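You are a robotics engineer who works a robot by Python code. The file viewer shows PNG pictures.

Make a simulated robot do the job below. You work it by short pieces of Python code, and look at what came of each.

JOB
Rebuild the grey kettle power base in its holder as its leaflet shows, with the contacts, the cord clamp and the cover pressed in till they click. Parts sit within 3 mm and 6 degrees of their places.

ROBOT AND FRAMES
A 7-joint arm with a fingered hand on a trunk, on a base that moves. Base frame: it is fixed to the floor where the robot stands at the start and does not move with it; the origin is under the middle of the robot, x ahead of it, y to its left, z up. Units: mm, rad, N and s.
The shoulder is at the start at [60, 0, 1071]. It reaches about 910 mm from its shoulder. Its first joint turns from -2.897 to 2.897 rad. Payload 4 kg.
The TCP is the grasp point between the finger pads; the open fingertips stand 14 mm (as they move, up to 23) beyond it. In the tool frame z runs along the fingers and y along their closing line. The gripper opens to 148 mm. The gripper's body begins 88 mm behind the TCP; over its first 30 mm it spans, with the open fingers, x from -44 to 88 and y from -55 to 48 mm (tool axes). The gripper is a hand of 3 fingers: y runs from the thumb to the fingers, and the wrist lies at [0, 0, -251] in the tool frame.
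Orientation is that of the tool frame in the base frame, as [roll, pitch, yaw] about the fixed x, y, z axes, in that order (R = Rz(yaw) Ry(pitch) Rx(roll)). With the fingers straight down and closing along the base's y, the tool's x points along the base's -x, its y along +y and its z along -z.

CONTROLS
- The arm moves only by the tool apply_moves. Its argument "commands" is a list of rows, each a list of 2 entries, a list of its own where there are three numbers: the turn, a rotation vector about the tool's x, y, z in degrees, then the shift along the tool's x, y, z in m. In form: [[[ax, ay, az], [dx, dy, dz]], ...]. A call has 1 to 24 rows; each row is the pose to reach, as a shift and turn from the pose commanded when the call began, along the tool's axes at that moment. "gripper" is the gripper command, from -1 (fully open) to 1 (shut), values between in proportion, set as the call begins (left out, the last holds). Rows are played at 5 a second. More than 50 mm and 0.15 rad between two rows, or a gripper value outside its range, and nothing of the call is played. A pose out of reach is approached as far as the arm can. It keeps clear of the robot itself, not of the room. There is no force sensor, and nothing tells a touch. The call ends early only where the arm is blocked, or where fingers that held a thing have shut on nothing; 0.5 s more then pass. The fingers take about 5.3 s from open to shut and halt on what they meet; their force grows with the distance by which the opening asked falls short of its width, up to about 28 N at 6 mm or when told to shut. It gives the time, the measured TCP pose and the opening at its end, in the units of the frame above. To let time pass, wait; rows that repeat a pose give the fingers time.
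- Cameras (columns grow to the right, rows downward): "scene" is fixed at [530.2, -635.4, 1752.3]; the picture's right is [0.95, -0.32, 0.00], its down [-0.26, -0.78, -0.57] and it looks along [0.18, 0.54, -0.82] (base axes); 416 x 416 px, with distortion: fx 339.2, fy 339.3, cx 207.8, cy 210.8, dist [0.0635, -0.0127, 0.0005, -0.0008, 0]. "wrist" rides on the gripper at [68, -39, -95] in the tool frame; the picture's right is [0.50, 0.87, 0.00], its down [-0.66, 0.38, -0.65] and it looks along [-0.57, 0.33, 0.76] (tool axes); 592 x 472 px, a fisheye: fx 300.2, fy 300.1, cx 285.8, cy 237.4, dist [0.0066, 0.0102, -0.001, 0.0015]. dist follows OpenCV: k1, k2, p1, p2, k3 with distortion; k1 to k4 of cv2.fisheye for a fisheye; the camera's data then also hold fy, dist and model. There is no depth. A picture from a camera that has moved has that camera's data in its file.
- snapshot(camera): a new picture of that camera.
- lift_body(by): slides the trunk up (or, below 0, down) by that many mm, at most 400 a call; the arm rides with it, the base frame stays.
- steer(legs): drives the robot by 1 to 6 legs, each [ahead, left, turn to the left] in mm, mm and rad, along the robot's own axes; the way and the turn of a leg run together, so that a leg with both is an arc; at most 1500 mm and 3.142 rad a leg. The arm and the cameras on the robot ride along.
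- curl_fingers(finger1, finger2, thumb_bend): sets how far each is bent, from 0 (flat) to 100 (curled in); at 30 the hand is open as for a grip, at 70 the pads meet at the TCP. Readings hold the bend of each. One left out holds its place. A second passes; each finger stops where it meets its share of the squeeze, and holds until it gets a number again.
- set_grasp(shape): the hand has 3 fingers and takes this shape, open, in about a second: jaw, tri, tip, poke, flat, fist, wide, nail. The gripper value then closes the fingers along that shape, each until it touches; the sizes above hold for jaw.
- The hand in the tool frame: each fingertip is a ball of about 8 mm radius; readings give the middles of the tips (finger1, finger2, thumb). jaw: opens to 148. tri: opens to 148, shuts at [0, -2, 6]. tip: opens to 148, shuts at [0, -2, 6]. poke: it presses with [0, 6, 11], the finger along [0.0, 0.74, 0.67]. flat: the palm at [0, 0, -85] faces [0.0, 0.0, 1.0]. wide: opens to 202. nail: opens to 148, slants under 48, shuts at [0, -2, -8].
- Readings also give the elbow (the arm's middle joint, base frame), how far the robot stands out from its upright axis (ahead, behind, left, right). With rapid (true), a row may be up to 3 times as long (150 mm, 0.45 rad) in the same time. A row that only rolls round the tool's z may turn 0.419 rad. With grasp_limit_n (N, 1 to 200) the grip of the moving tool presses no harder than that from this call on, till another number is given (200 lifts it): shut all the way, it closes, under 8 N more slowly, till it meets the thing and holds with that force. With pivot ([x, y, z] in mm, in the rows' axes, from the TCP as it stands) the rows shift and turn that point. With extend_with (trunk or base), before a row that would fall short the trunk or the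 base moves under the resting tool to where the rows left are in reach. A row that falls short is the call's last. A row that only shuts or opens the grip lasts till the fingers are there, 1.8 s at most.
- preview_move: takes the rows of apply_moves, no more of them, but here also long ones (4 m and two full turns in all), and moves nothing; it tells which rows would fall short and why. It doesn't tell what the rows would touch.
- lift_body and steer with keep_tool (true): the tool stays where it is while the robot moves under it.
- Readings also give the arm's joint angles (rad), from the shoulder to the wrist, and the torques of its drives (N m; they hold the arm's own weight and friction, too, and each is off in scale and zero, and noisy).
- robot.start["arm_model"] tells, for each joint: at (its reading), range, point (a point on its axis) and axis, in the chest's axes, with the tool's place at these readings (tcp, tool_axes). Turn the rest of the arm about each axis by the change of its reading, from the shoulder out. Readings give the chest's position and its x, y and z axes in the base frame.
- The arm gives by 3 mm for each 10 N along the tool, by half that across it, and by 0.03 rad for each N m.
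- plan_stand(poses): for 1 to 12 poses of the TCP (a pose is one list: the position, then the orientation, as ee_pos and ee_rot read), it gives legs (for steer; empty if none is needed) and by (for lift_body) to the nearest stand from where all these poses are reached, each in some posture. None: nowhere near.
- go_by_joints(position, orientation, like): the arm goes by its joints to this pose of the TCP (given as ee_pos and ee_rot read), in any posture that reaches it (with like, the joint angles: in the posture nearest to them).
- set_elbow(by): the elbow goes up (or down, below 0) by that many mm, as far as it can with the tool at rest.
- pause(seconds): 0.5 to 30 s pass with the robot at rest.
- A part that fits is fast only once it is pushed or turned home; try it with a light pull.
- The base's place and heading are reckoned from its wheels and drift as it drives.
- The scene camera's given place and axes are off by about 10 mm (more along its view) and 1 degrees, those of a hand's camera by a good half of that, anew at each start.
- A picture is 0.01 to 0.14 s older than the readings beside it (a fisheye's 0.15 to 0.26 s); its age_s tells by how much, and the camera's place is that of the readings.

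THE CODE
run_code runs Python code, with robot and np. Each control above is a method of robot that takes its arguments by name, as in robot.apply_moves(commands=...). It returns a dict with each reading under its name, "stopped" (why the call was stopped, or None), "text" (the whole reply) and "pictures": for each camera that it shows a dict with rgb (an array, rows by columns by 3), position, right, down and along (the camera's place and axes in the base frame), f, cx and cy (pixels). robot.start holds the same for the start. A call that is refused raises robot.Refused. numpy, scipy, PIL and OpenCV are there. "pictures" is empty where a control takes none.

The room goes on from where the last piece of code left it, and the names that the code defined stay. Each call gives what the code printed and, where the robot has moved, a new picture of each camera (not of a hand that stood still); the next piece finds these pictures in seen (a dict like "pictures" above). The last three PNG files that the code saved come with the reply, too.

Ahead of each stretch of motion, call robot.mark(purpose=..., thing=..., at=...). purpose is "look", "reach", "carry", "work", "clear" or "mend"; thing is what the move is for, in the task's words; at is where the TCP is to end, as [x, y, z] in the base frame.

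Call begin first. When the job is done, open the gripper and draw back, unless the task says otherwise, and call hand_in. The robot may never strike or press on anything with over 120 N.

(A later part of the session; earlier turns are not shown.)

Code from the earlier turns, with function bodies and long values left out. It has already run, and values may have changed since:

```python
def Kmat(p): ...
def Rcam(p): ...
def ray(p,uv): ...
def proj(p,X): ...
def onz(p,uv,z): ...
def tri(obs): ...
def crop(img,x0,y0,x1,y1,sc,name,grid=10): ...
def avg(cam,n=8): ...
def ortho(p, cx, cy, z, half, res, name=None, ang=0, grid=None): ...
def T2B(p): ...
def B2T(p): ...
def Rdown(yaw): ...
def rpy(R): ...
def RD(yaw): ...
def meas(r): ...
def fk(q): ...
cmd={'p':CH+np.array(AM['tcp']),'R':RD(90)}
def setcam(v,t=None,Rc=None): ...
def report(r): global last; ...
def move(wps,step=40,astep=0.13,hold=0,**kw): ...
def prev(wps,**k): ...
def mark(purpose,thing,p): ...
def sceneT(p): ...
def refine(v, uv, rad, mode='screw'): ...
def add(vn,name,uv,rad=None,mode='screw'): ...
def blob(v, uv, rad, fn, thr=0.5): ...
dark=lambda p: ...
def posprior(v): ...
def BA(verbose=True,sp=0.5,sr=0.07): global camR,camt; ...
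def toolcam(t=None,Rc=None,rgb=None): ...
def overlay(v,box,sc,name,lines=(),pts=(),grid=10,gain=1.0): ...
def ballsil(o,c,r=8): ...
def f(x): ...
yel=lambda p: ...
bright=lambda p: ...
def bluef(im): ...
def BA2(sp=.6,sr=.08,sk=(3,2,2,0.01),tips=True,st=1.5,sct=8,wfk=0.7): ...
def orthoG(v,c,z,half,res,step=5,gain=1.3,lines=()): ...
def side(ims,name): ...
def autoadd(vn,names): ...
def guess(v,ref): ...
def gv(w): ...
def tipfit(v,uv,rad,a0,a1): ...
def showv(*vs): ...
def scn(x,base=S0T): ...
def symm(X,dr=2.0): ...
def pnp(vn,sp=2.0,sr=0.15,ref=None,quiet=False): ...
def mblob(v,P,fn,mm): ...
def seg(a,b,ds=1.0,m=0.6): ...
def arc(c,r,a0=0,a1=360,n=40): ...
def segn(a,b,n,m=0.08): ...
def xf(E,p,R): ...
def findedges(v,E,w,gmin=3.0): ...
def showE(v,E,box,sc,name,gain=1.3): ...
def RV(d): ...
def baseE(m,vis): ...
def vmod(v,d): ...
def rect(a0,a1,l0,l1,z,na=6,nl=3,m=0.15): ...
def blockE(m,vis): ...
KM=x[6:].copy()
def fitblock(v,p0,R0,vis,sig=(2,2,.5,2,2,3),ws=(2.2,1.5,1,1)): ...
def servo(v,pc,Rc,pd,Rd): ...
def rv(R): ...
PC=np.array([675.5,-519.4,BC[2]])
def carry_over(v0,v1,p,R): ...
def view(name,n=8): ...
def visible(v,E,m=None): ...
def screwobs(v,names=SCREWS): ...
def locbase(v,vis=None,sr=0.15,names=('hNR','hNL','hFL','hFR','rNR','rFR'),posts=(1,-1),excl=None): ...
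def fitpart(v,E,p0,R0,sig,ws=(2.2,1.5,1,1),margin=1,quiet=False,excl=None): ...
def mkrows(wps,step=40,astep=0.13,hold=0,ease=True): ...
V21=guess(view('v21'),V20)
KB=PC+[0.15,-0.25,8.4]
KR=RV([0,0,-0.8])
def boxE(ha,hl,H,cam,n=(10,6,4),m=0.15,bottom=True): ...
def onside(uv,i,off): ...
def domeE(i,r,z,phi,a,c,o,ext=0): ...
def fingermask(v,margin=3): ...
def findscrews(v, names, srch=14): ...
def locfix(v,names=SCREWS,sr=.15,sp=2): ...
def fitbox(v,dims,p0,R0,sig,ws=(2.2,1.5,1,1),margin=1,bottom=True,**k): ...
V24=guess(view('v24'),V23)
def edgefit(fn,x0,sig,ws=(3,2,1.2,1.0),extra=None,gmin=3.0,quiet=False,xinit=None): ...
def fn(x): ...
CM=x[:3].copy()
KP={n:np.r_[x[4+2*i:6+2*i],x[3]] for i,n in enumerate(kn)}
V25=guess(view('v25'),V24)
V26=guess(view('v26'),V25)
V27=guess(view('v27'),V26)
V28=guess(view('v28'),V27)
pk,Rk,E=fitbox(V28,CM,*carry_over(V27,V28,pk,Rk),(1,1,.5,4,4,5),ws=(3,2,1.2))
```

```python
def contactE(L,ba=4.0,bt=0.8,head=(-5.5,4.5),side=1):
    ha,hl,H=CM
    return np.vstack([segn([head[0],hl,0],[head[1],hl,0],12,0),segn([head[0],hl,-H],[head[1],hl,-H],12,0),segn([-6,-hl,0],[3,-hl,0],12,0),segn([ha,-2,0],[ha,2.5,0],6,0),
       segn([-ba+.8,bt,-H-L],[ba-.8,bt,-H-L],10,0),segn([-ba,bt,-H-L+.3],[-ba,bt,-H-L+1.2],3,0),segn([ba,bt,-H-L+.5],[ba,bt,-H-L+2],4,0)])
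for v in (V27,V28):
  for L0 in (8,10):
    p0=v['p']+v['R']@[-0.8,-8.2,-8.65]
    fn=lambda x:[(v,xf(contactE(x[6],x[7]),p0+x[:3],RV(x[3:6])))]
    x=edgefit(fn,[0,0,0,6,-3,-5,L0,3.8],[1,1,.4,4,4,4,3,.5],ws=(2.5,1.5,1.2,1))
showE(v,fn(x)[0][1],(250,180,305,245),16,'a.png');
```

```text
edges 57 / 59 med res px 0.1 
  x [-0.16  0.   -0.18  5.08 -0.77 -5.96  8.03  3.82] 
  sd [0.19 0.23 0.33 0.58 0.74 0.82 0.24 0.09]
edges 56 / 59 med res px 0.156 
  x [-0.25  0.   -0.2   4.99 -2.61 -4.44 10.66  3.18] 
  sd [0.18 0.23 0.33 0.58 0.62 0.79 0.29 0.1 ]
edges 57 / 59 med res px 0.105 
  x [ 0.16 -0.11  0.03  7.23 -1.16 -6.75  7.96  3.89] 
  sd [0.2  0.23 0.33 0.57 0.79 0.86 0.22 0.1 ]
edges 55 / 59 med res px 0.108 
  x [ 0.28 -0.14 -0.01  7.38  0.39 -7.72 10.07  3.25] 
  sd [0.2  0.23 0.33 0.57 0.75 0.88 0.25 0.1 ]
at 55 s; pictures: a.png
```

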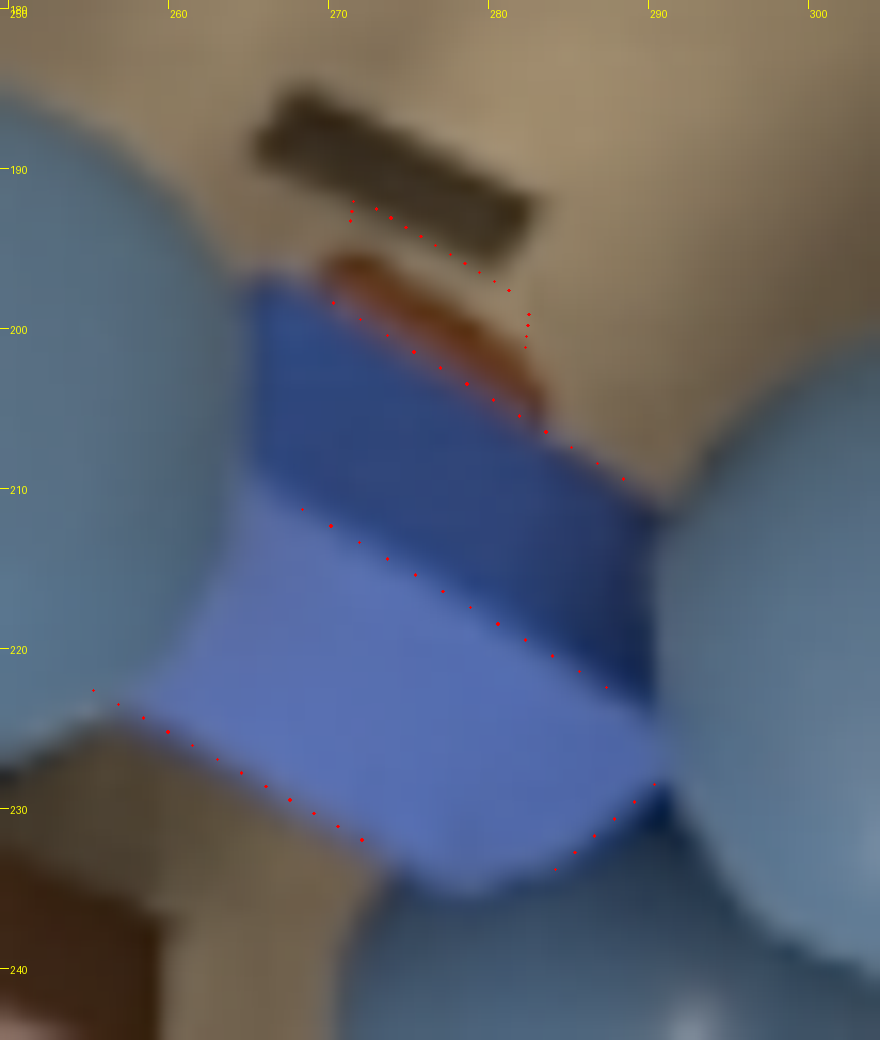

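```python
EC=contactE(8.0,3.87)
def fitcontact(v,p0,R0,E=None,ws=(2.2,1.5,1.2,1),sig=(1,1,.3,3,2,3)):
    E=EC if E is None else E
    fn=lambda x:[(v,xf(E,p0+x[:3],RV(x[3:6])@R0))]
    x=edgefit(fn,np.zeros(6),sig,ws=ws,quiet=True); p,R=p0+x[:3],RV(x[3:6])@R0
    return p,R,fn(x)[0][1]
pk,Rk,E=fitcontact(V28,V28['p']+V28['R']@[-0.9,-8.05,-8.65],RV([7.2,-1.1,-6.7]))
def slot(k): return KB+KR@[0,k*13.61,0]
p,R=servo(V28,pk,RV([2,0,-.5])@Rk,slot(-1)+[0,0,8.3+8+7],KR); p=p+[0.2,2.2,0]; print(p,rv(R@RD(0).T))
c=cmd['p']
move([(c+[0,-12,22],None,20),(c+[3,-70,36],None,35),([p[0],p[1]+25,878],R,40),(p+[0,0,10],R,20),(p,R,10)])
V29=guess(view('v29'),V21); locbase(V29)
pk,Rk,E=fitcontact(V29,*carry_over(V28,V29,pk,RV([2,0,-.5])@Rk))
def tipinfo(v,pk,Rk,k):
    print('in tool',v['R'].T@(pk-v['p']),'rot vs block',rv(KR.T@Rk),'top-slot',KR.T@(pk-slot(k)),'tip-slot',KR.T@(pk+Rk@[0,0,-16.3]-slot(k)))
tipinfo(V29,pk,Rk,-1)
showE(V29,np.vstack([E,xf(blockE(KM,{'e':'l'}),KB,KR)]),(220,110,350,250),8,'a.png');
```

```text
[ 682.72 -531.1   848.77] [-9.18  0.96  6.64]
t 57.7 stopped None | cmd [ 682.72 -531.1   848.77] meas-cmd [-1.82  0.7   0.13] fk-cmd [-0.6  -1.96  0.25] chest [-1.21  1.77  0.9 ]
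  rot err [-0.13  0.01 -0.1 ] w 12.0 bend [74.0, 73.0, 56.0] tips [[8.5, 4.7, -8.0], [-8.9, 6.0, -7.7], [-0.5, -20.5, -8.1]]
  q [-0.504, 0.564, -0.611, 2.105, 0.276, 0.579, -0.379] tau [-0.17, -11.59, -2.26, -3.6, -0.12, -0.07, 0.05]
hand [ 682.62 -534.17  848.2 ] p-cmd [-0.09 -3.07 -0.57] p-fk [ 0.87 -1.9  -0.78] rot-cmd [-0.25 -0.23 -0.16] {'hFL': 1.27}
in tool [-0.35 -8.07 -8.95] rot vs block [-4.34  0.48  1.4 ] top-slot [-0.77 -0.69 23.18] tip-slot [-0.89 -1.92  6.93]
at 58 s; pictures: scene, wrist, a.png
```

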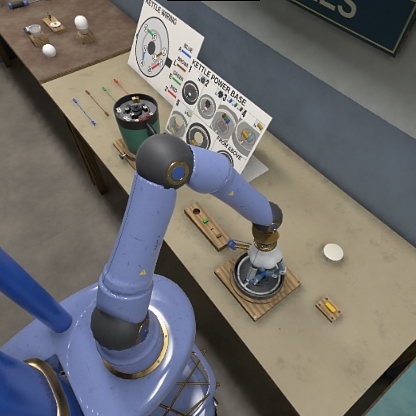

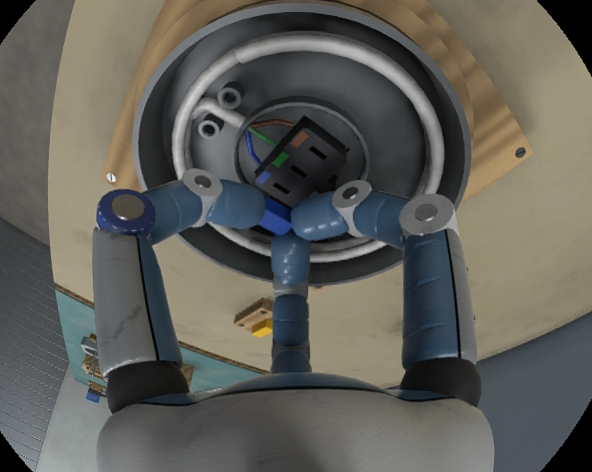

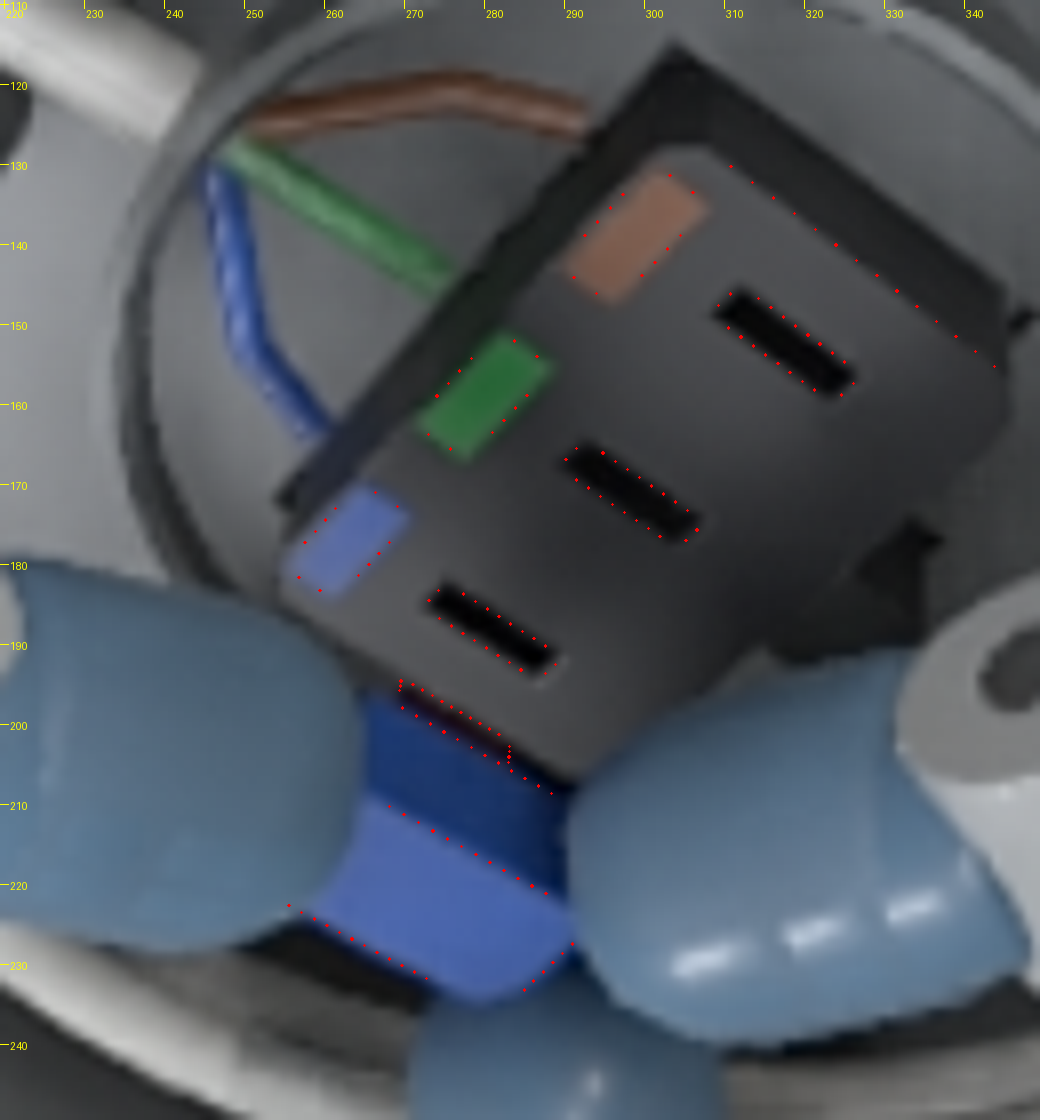

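```python
def cstep(v,pk,Rk,k,h,name,step=3,bias=(0,0),E=None,box=(240,150,320,250),dR=None):
    p,R=servo(v,pk,Rk,slot(k)+KR@[bias[0],bias[1],16.3+h],KR if dR is None else dR@KR)
    move([(p,R,step)],astep=0.05)
    return clook(v,pk,Rk,k,name,E,box)
def clook(v,pk,Rk,k,name,E=None,box=(240,150,320,250)):
    w=guess(view(name),v); locbase(w)
    pk,Rk,E=fitcontact(w,*carry_over(v,w,pk,Rk),E); tipinfo(w,pk,Rk,k)
    a=showE(w,np.vstack([E,xf(blockE(KM,{'e':'l'}),KB,KR)]),box,9,'a.png',1.7); b=crop(255*(w['rgb']/255)**(1/1.7),*box,9,'a.png'); side([a,b],'a.png')
    return w,pk,Rk
V30,pk,Rk=cstep(V29,pk,Rk,-1,2.0,'v30')
```

```text
t 58.8 stopped None | cmd [ 683.58 -529.94  843.97] meas-cmd [-0.5  -0.55  0.53] fk-cmd [ 0.15 -1.03  0.44] chest [-1.11  1.73  0.9 ]
  rot err [-0.11 -0.31 -0.32] w 12.0 bend [74.0, 73.0, 56.0] tips [[8.5, 4.7, -8.0], [-8.9, 6.0, -7.7], [-0.5, -20.5, -8.1]]
  q [-0.407, 0.55, -0.543, 2.108, 0.351, 0.569, -0.454] tau [0.49, -11.01, -2.1, -3.81, -0.07, 0.07, -0.03]
hand [ 683.18 -532.64  843.37] p-cmd [-0.41 -2.7  -0.6 ] p-fk [-0.36 -1.82 -1.06] rot-cmd [-0.35 -0.48 -0.31] {'hFL': 1.29}
in tool [-0.24 -8.08 -9.08] rot vs block [-0.1   1.04 -0.53] top-slot [-0.38  0.51 18.35] tip-slot [-0.68  0.48  2.05]
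at 59 s; pictures: scene, wrist, a.png
```

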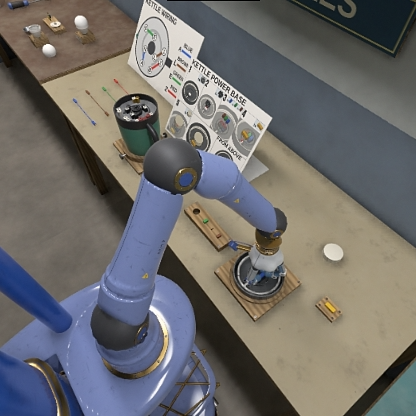

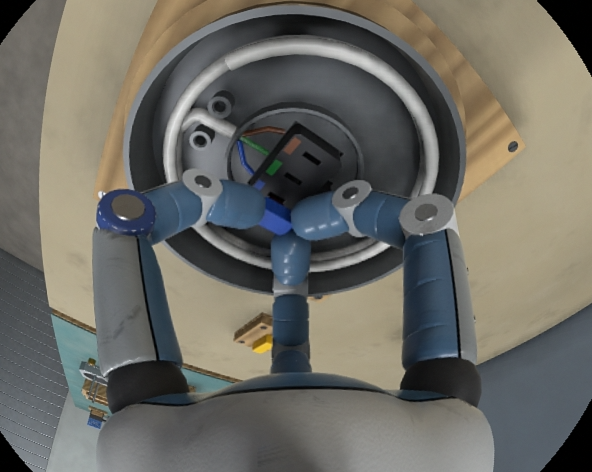

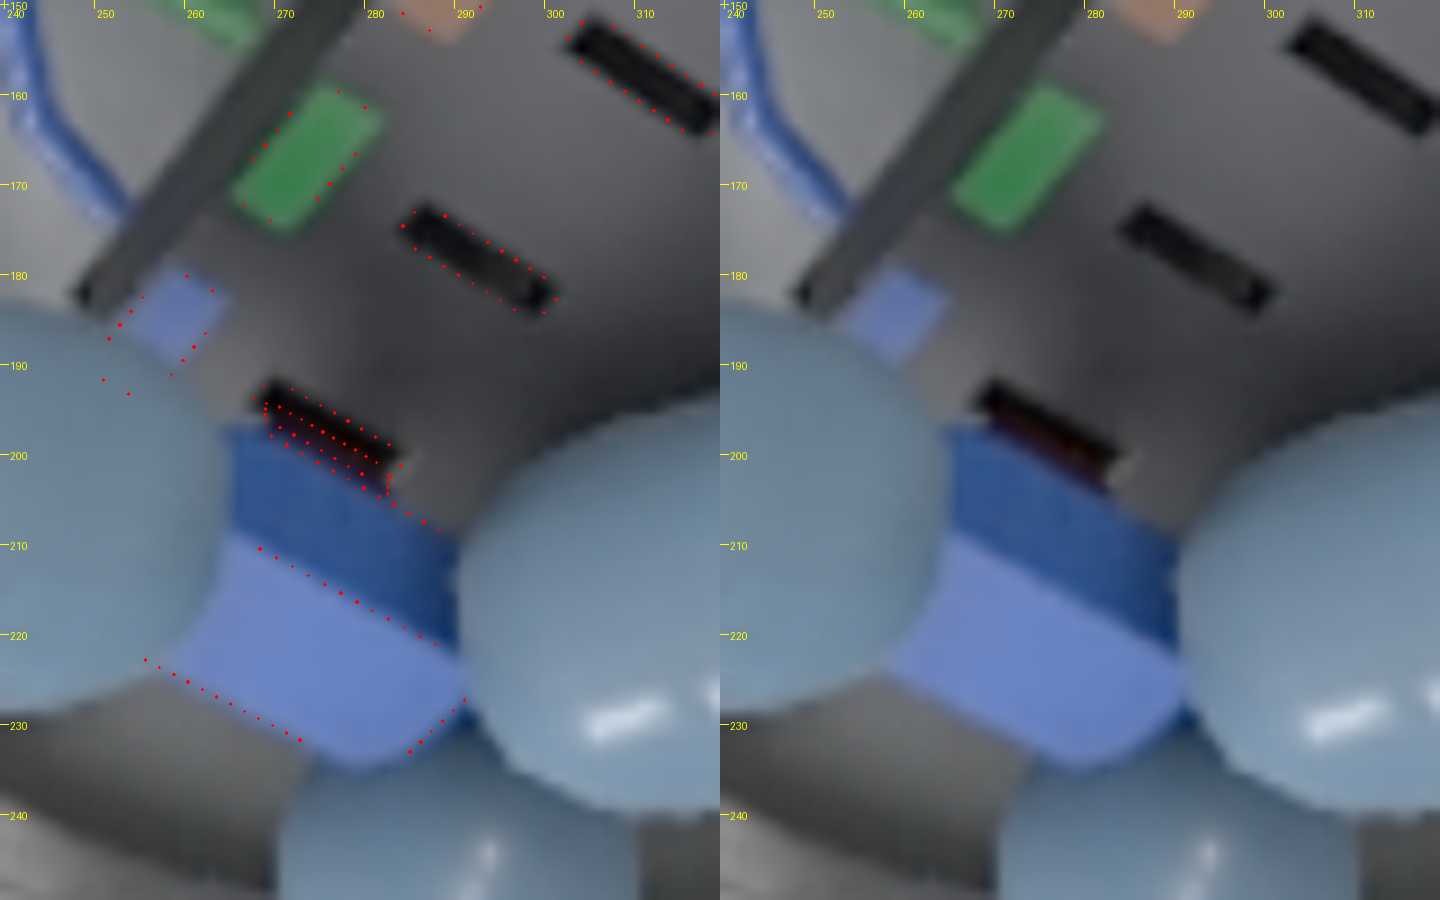

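```python
c=cmd['p']+[0.55,-0.3,0]
move([(c+[0,0,-0.8],None,2),(c+[0,0,-3.6],None,1.4)])
V31,pk,Rk=clook(V30,pk,Rk,-1,'v31')
```

```text
t 59.9 stopped None | cmd [ 684.13 -530.24  840.37] meas-cmd [1.07 0.1  0.73] fk-cmd [ 0.95 -0.52  0.27] chest [-1.21  1.77  0.9 ]
  rot err [-0.11 -0.31 -0.32] w 12.0 bend [74.0, 73.0, 56.0] tips [[8.5, 4.7, -8.0], [-8.9, 6.0, -7.7], [-0.5, -20.5, -8.1]]
  q [-0.421, 0.567, -0.56, 2.105, 0.384, 0.565, -0.48] tau [0.07, -11.48, -1.85, -3.73, -0.12, 0.04, -0.01]
hand [ 684.35 -532.34  839.78] p-cmd [ 0.22 -2.11 -0.59] p-fk [-0.76 -1.77 -1.  ] rot-cmd [-0.33 -0.44 -0.31] {'hFL': 1.28}
in tool [-0.32 -7.93 -8.93] rot vs block [-1.62  2.85 -2.03] top-slot [ 0.95  0.75 14.62] tip-slot [ 0.13  0.3  -1.65]
at 60 s; pictures: scene, wrist, a.png
```

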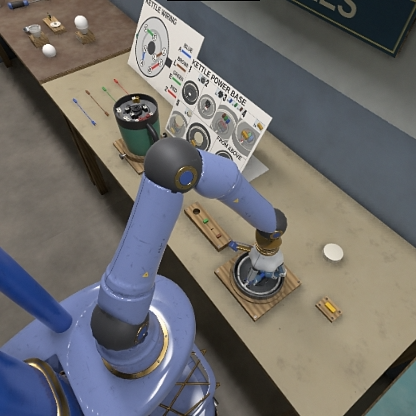

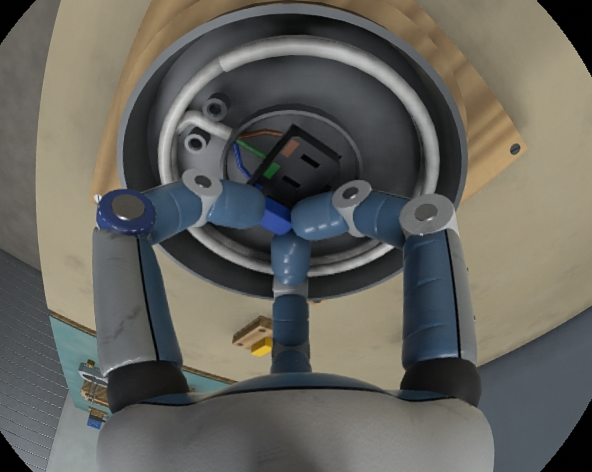

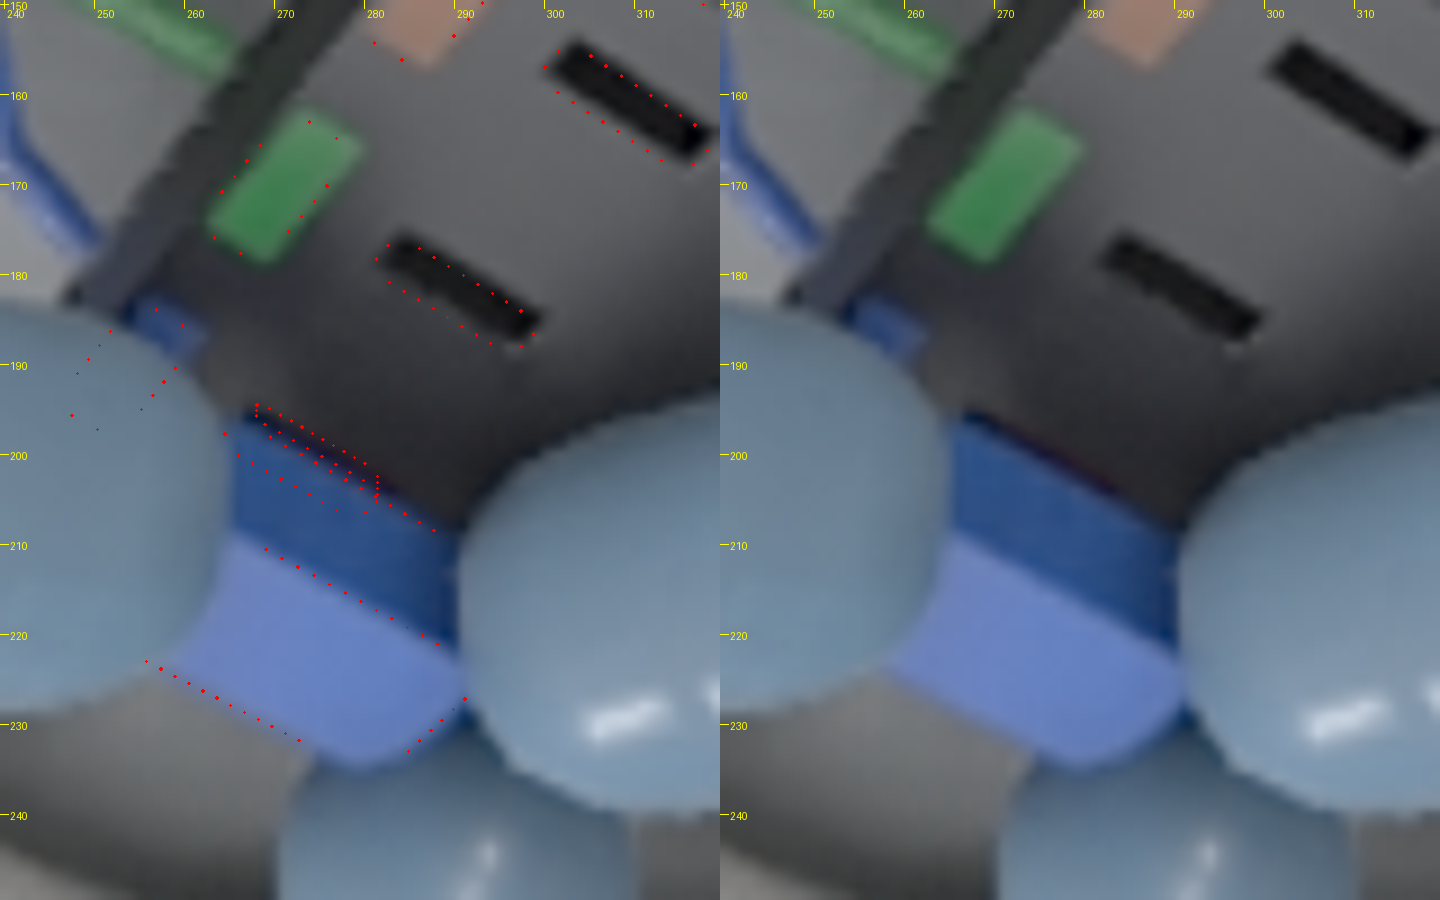

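```python
EH=EC[:42]
c=cmd['p']+[-0.6,-0.4,0]
move([(c+[0,0,-1.5],None,2),(c+[0,0,-6.2],None,1.6)])
V32,pk,Rk=clook(V31,pk,Rk,-1,'v32',EH)
```

```text
t 61.2 stopped None | cmd [ 683.53 -530.64  834.17] meas-cmd [-0.52  0.59  0.93] fk-cmd [ 0.62 -0.46  1.13] chest [-1.34  1.7   0.9 ]
  rot err [-0.11 -0.31 -0.32] w 12.5 bend [74.0, 73.0, 56.0] tips [[8.5, 4.7, -8.0], [-8.9, 6.0, -7.7], [-0.5, -20.5, -8.1]]
  q [-0.412, 0.578, -0.55, 2.108, 0.393, 0.552, -0.487] tau [-0.16, -11.6, -1.95, -3.63, -0.09, -0.01, -0.01]
hand [ 683.57 -532.32  834.59] p-cmd [ 0.03 -1.68  0.42] p-fk [-0.25 -1.54 -0.65] rot-cmd [-0.3  -0.46 -0.3 ] {'hFL': 1.26}
in tool [-0.38 -7.82 -8.98] rot vs block [-0.49  3.36 -1.41] top-slot [0.28 0.71 9.48] tip-slot [-0.68  0.58 -6.79]
at 61 s; pictures: scene, wrist, a.png
```

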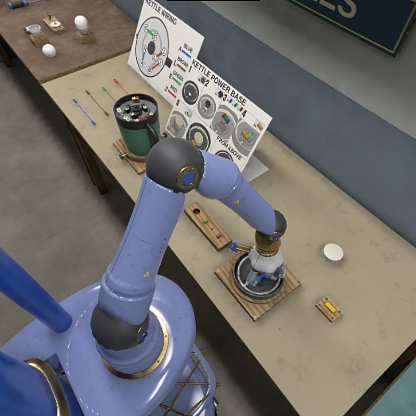

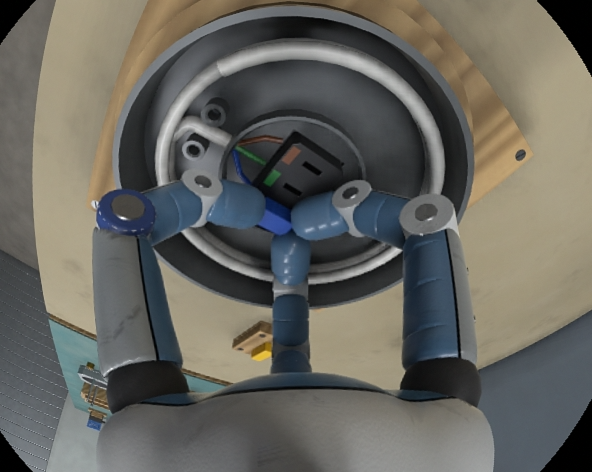

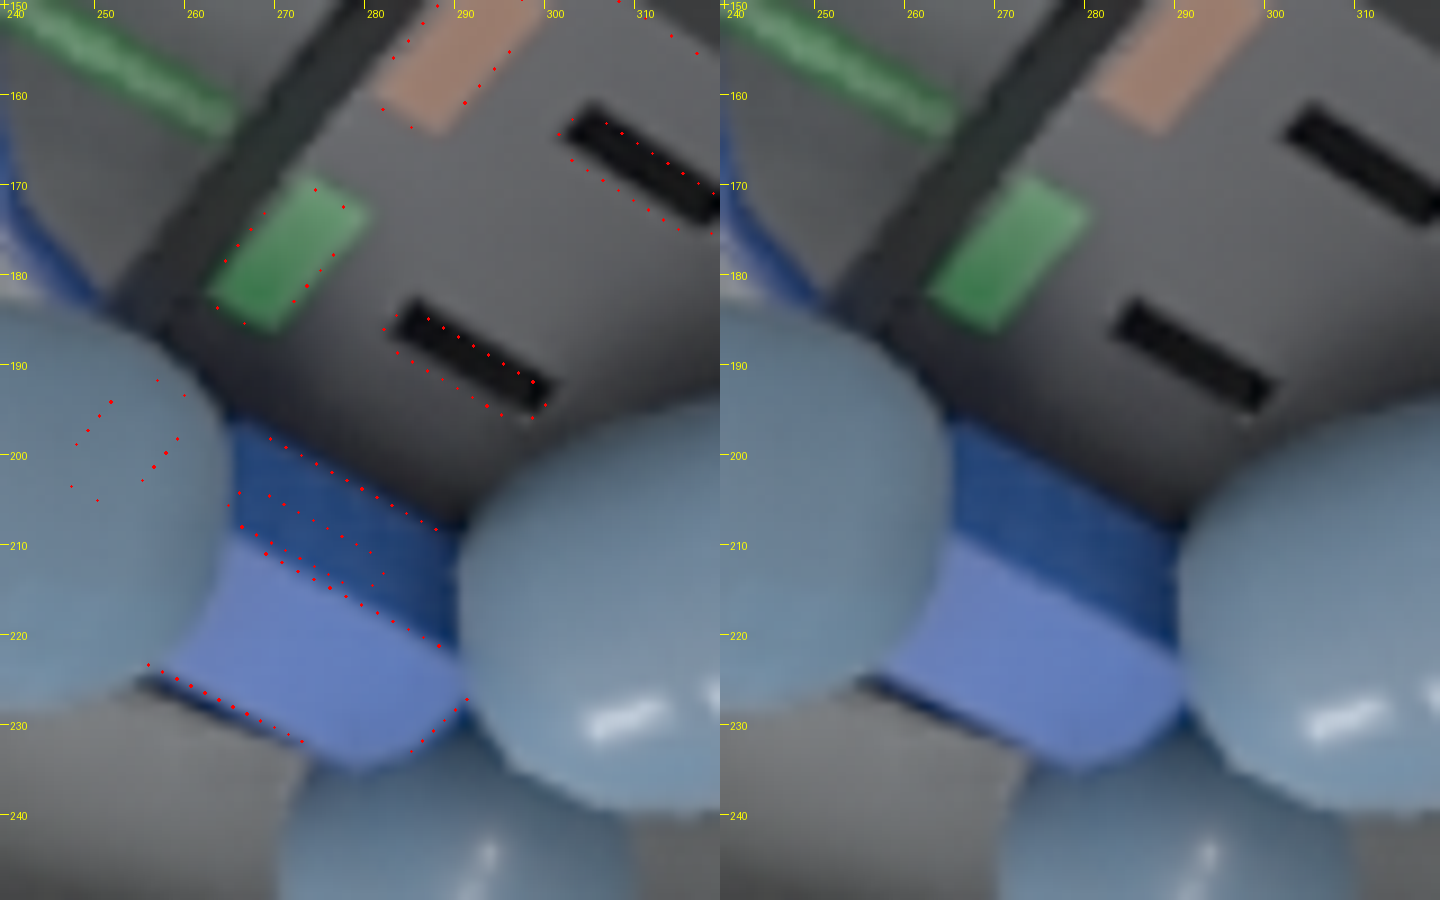

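```python
mark('work','blue contact',cmd['p']+[0,0,-2])
move([(cmd['p']+[0,-0.3,-2.2],None,1.1)])
V33,pk,Rk=clook(V32,pk,Rk,-1,'v33',EH)
```

```text
t 62.4 stopped None | cmd [ 683.53 -530.94  831.97] meas-cmd [-0.96  0.19  2.03] fk-cmd [ 0.28 -0.85  1.39] chest [-1.53  1.76  0.9 ]
  rot err [-0.11 -0.31 -0.32] w 12.9 bend [74.0, 73.0, 56.0] tips [[6.8, 5.4, -7.2], [-9.5, 4.9, -8.4], [-0.5, -20.5, -8.1]]
  q [-0.407, 0.583, -0.546, 2.107, 0.394, 0.55, -0.49] tau [-0.18, -10.25, -1.48, -3.56, -0.02, -0.19, 0.03]
hand [ 684.2  -532.82  832.99] p-cmd [ 0.67 -1.89  1.02] p-fk [ 0.76 -1.35 -0.57] rot-cmd [-0.3  -0.43 -0.33] {'hFL': 1.27}
in tool [-0.53 -7.87 -9.2 ] rot vs block [-0.86  4.26 -2.75] top-slot [0.89 0.08 8.11] tip-slot [-0.32 -0.13 -8.14]
at 62 s; pictures: scene, wrist, a.png
```

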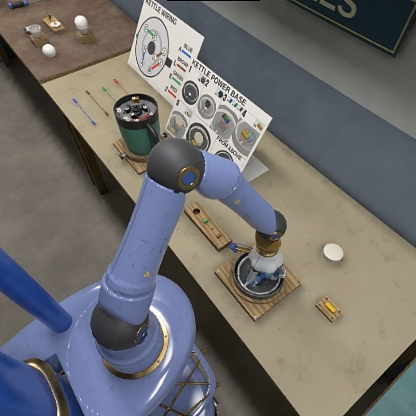

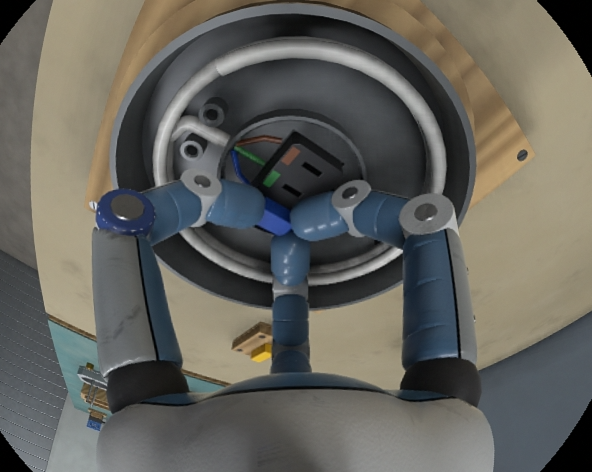

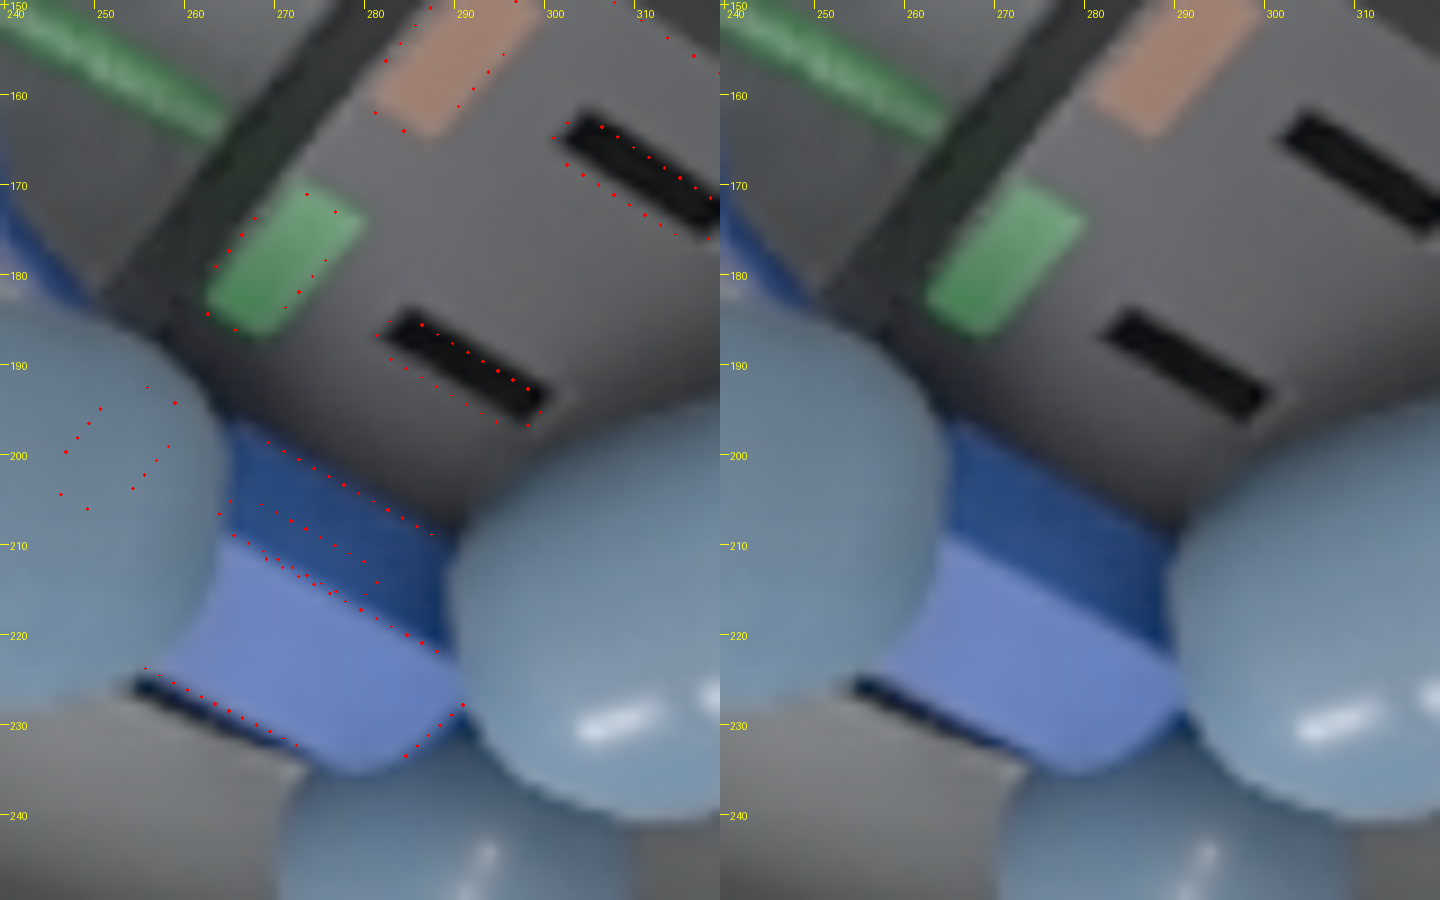

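```python
def blockpose(v,vis,quiet=False,sig=(.4,.4,.4,1.5,1.5,1.5)):
    p,R,E=fitpart(v,blockE(KM,vis),KB,KR,sig,ws=(2,1.5,1),quiet=True); print('  block-pocket',p-PC,'rot',rv(R)); return p,R
vis={'e':'l','slots':(0,1),'marks':(0,1)}
for v in (V30,V31,V32,V33): blockpose(v,vis)
move([(cmd['p']+[0,0,2.7],None,1.4)])
V34,pk,Rk=clook(V33,pk,Rk,-1,'v34',EH); blockpose(V34,vis);
```

```text
block-pocket [ 0.22 -0.32  8.11] rot [ 0.83  0.2  -0.54]
  block-pocket [0.41 0.04 7.9 ] rot [ 0.69  0.7  -0.37]
  block-pocket [0.36 0.1  7.93] rot [ 0.29  0.62 -0.46]
  block-pocket [0.37 0.18 8.07] rot [ 0.61  0.82 -0.52]
t 63.3 stopped None | cmd [ 683.53 -530.94  834.67] meas-cmd [ 0.06 -0.56 -1.77] fk-cmd [ 0.68 -0.17  0.62] chest [-1.21  1.77  0.9 ]
  rot err [-0.11 -0.31 -0.32] w 12.1 bend [74.0, 73.0, 56.0] tips [[7.6, 4.8, -8.4], [-10.2, 5.6, -7.0], [-0.5, -20.5, -8.1]]
  q [-0.41, 0.578, -0.548, 2.107, 0.391, 0.553, -0.487] tau [0.04, -11.83, -1.87, -3.7, -0.06, 0.01, 0.01]
hand [ 684.07 -532.71  833.89] p-cmd [ 0.53 -1.78 -0.79] p-fk [ 0.04 -1.49 -0.68] rot-cmd [-0.33 -0.44 -0.29] {'hFL': 1.31}
in tool [-0.24 -7.92 -9.17] rot vs block [-0.95  4.53 -2.84] top-slot [0.68 0.47 8.96] tip-slot [-0.62  0.24 -7.28]
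  block-pocket [ 0.57 -0.01  8.12] rot [ 0.14  0.79 -0.3 ]
at 63 s; pictures: scene, wrist, a.png
```

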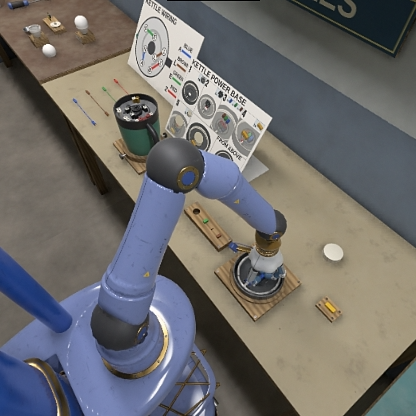

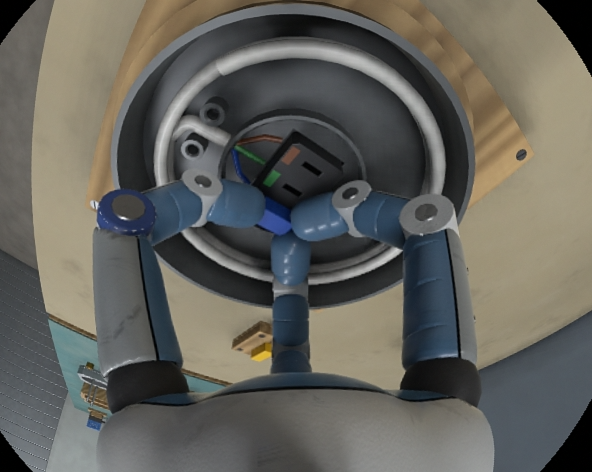

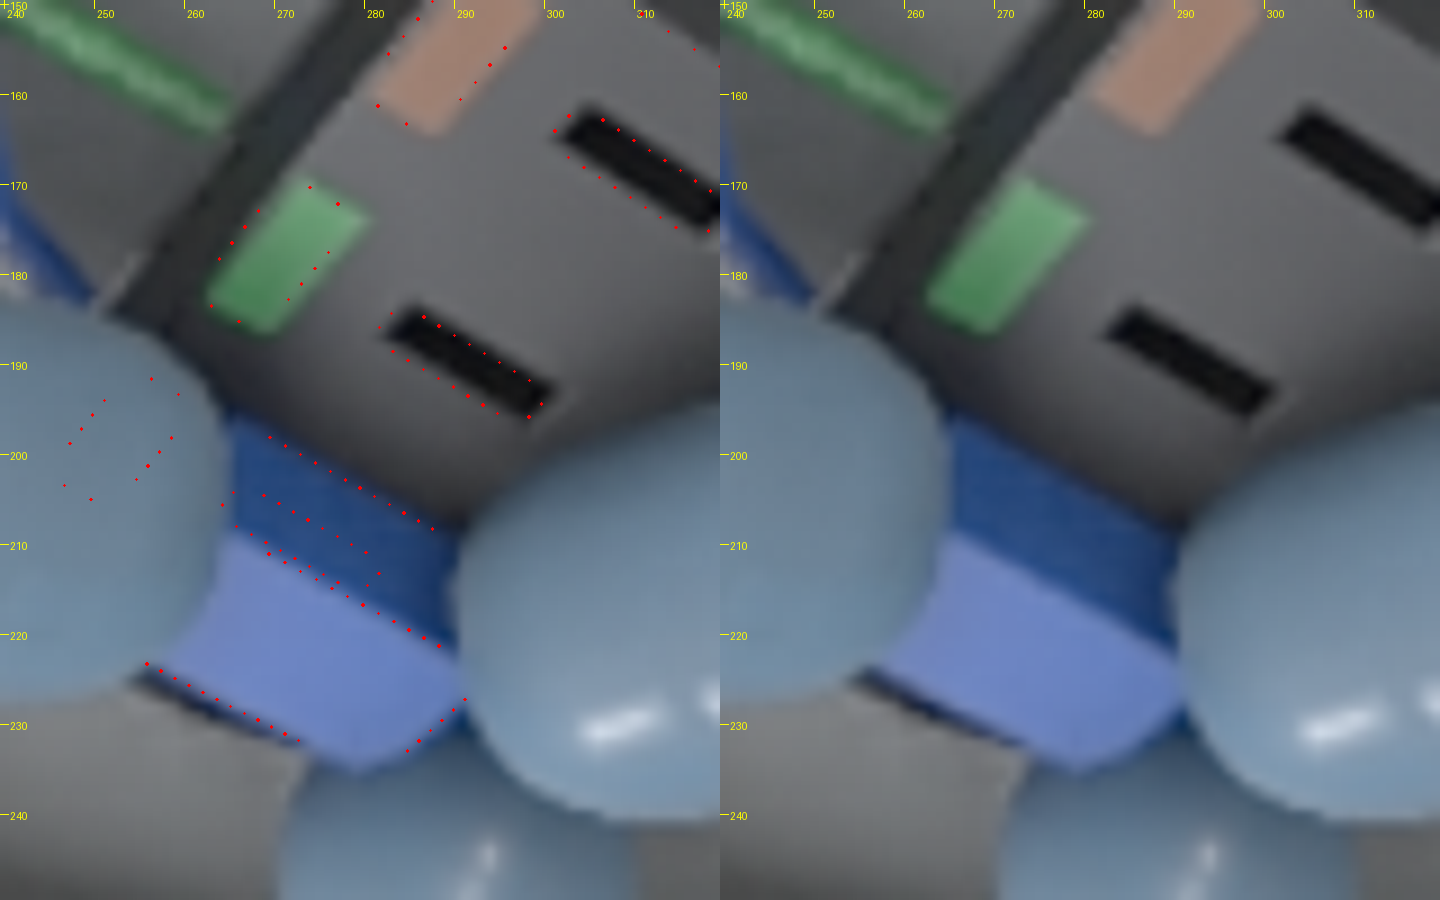

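```python
mark('clear','blue contact',cmd['p']+[0,0,40])
move([(cmd['p'],None)],gripper=gv(38))
V35=guess(view('v35'),V34); locbase(V35)
KB,KR_=blockpose(V35,vis); KR=RV([0,0,rv(KR_)[2]])
pk,Rk,E=fitbox(V35,CM,slot(-1)+[0,0,8.3],KR,(.5,.5,1,2,2,2)); tipinfo(V35,pk,Rk,-1)
showE(V35,E,(220,130,340,250),9,'a.png',1.6);
```

```text
t 64.6 stopped None | cmd [ 683.53 -530.94  834.67] meas-cmd [ 0.15 -0.59 -1.67] fk-cmd [ 0.68 -0.17  0.62] chest [-1.21  1.77  0.9 ]
  rot err [-0.11 -0.31 -0.32] w 43.5 bend [65.0, 64.0, 51.0] tips [[23.1, 13.8, -7.7], [-22.7, 12.9, -8.3], [0.0, -30.0, -8.0]]
  q [-0.41, 0.578, -0.548, 2.107, 0.391, 0.553, -0.487] tau [0.18, -11.49, -1.87, -3.69, -0.09, -0.06, 0.01]
hand [ 684.14 -532.67  834.43] p-cmd [ 0.61 -1.74 -0.24] p-fk [ 0.08 -1.44 -0.17] rot-cmd [-0.33 -0.43 -0.34] {'hFL': 1.38}
  block-pocket [ 0.25 -0.18  8.36] rot [ 0.87  0.39 -0.25]
edges 86 / 88 med res px 0.103 
  x [ 0.23 -0.14  0.31 -0.44  1.13 -1.34] 
  sd [0.11 0.21 0.27 0.46 0.46 0.5 ]
in tool [-0.71 -8.26 -8.18] rot vs block [-0.44  1.13 -1.34] top-slot [ 0.23 -0.14  8.61] tip-slot [-0.09 -0.27 -7.69]
at 65 s; pictures: scene, wrist, a.png
```

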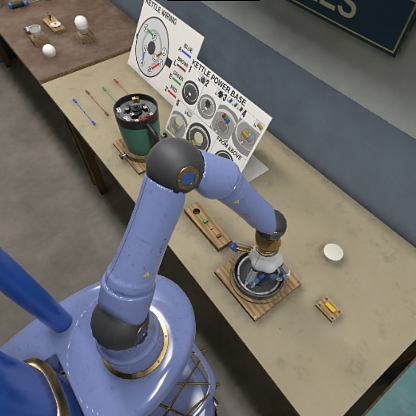

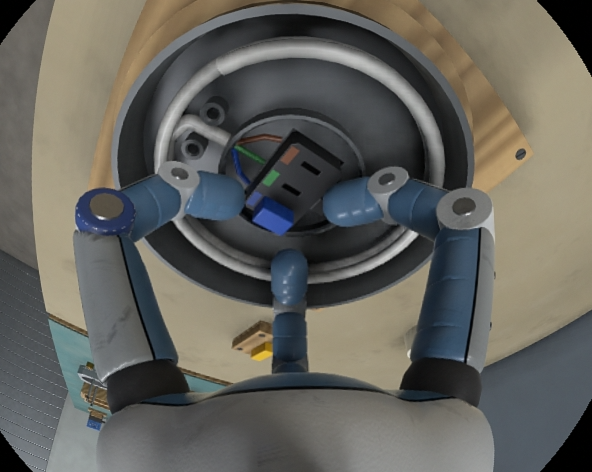

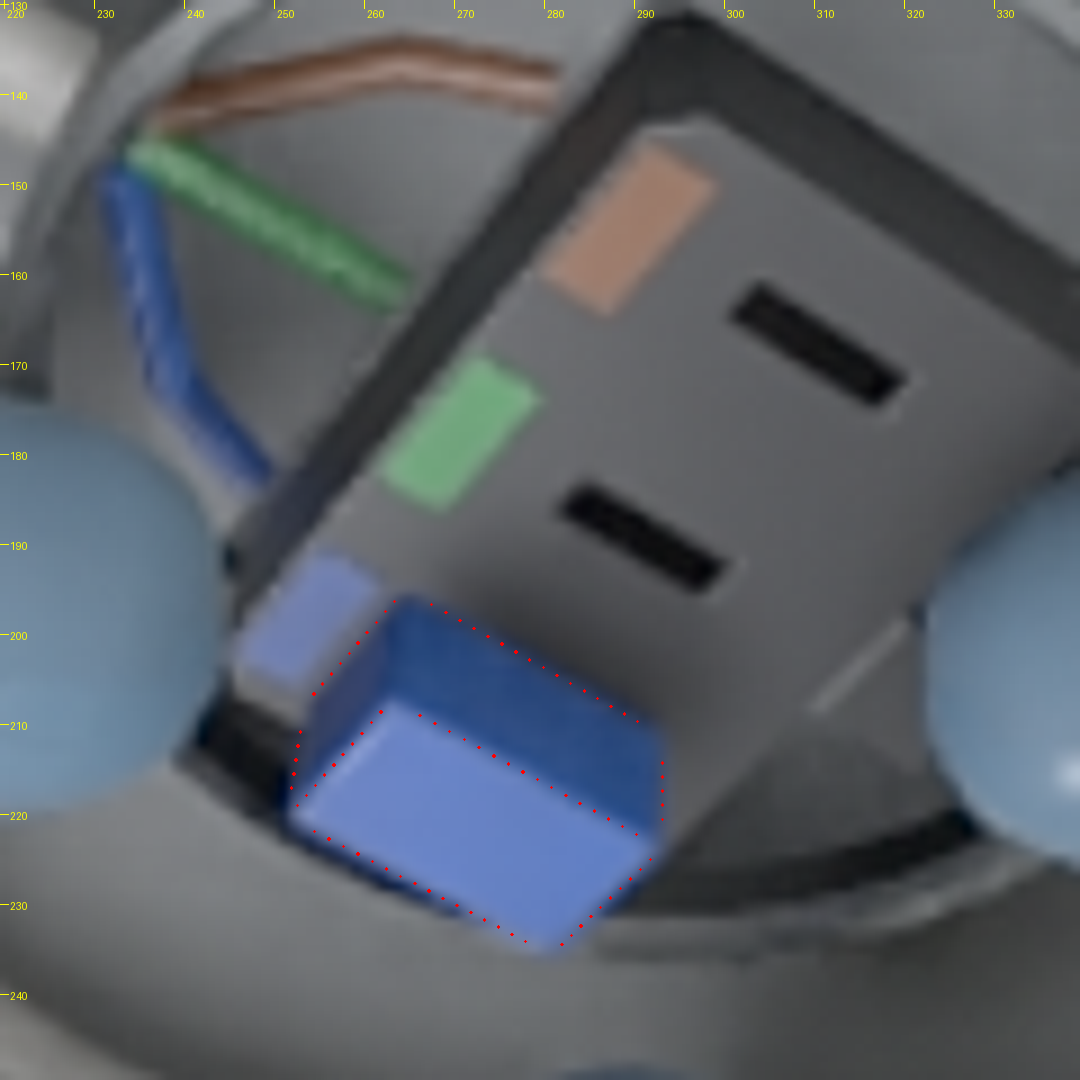

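```python
def reach_contact(n,thing,ref,yaw=3):
    Rg=RD(yaw); pg=KP[n]-Rg@[-0.3,-8.0,0]; pg[2]=824.4; c=pg-[0.5,-0.3,0]
    mark('reach',thing,c); p=cmd['p'].copy()
    move([(p+[0,0,14],None,7),(p+[0,12,42],None,20),(c+[0,-35,48],Rg,40),(c+[0,0,24],Rg,22),(c+[0,0,7],Rg,9)])
    v=guess(view('h'+n),ref); locfix(v)
    pk,Rk,E=fitbox(v,CM,KP[n],np.eye(3),(1,1,.1,.5,.5,2),quiet=True); print('in tool',v['R'].T@(pk-v['p']),rv(Rk))
    showE(v,E,(170,130,410,320),5,'a.png'); return v,pk,Rk
V36,pk,Rk=reach_contact('kG','green contact',V24)
```

```text
t 68.1 stopped None | cmd [ 672.98 -271.96  831.4 ] meas-cmd [0.31 0.17 0.5 ] fk-cmd [ 1.41 -0.91 -0.04] chest [-1.18  1.86  0.7 ]
  rot err [-0.11 -0.04 -0.1 ] w 37.3 bend [64.0, 64.0, 53.0] tips [[23.1, 13.8, -7.7], [-22.7, 12.9, -8.3], [0.0, -26.9, -8.2]]
  q [-0.888, 0.66, -0.464, 1.923, 0.456, 0.665, 0.093] tau [0.22, -13.56, -1.68, -4.05, -0.04, 0.01, 0.02]
hand [ 673.48 -271.11  831.58] p-cmd [0.5  0.85 0.18] p-fk [-0.58  1.44  0.06] rot-cmd [-0.24 -0.22 -0.06] {'rNL': 0.13, 'rFR': 0.08, 'rFL': 0.11}
in tool [-1.47 -8.02 -1.47] [-0.25  0.38 -0.73]
at 68 s; pictures: scene, wrist, a.png
```

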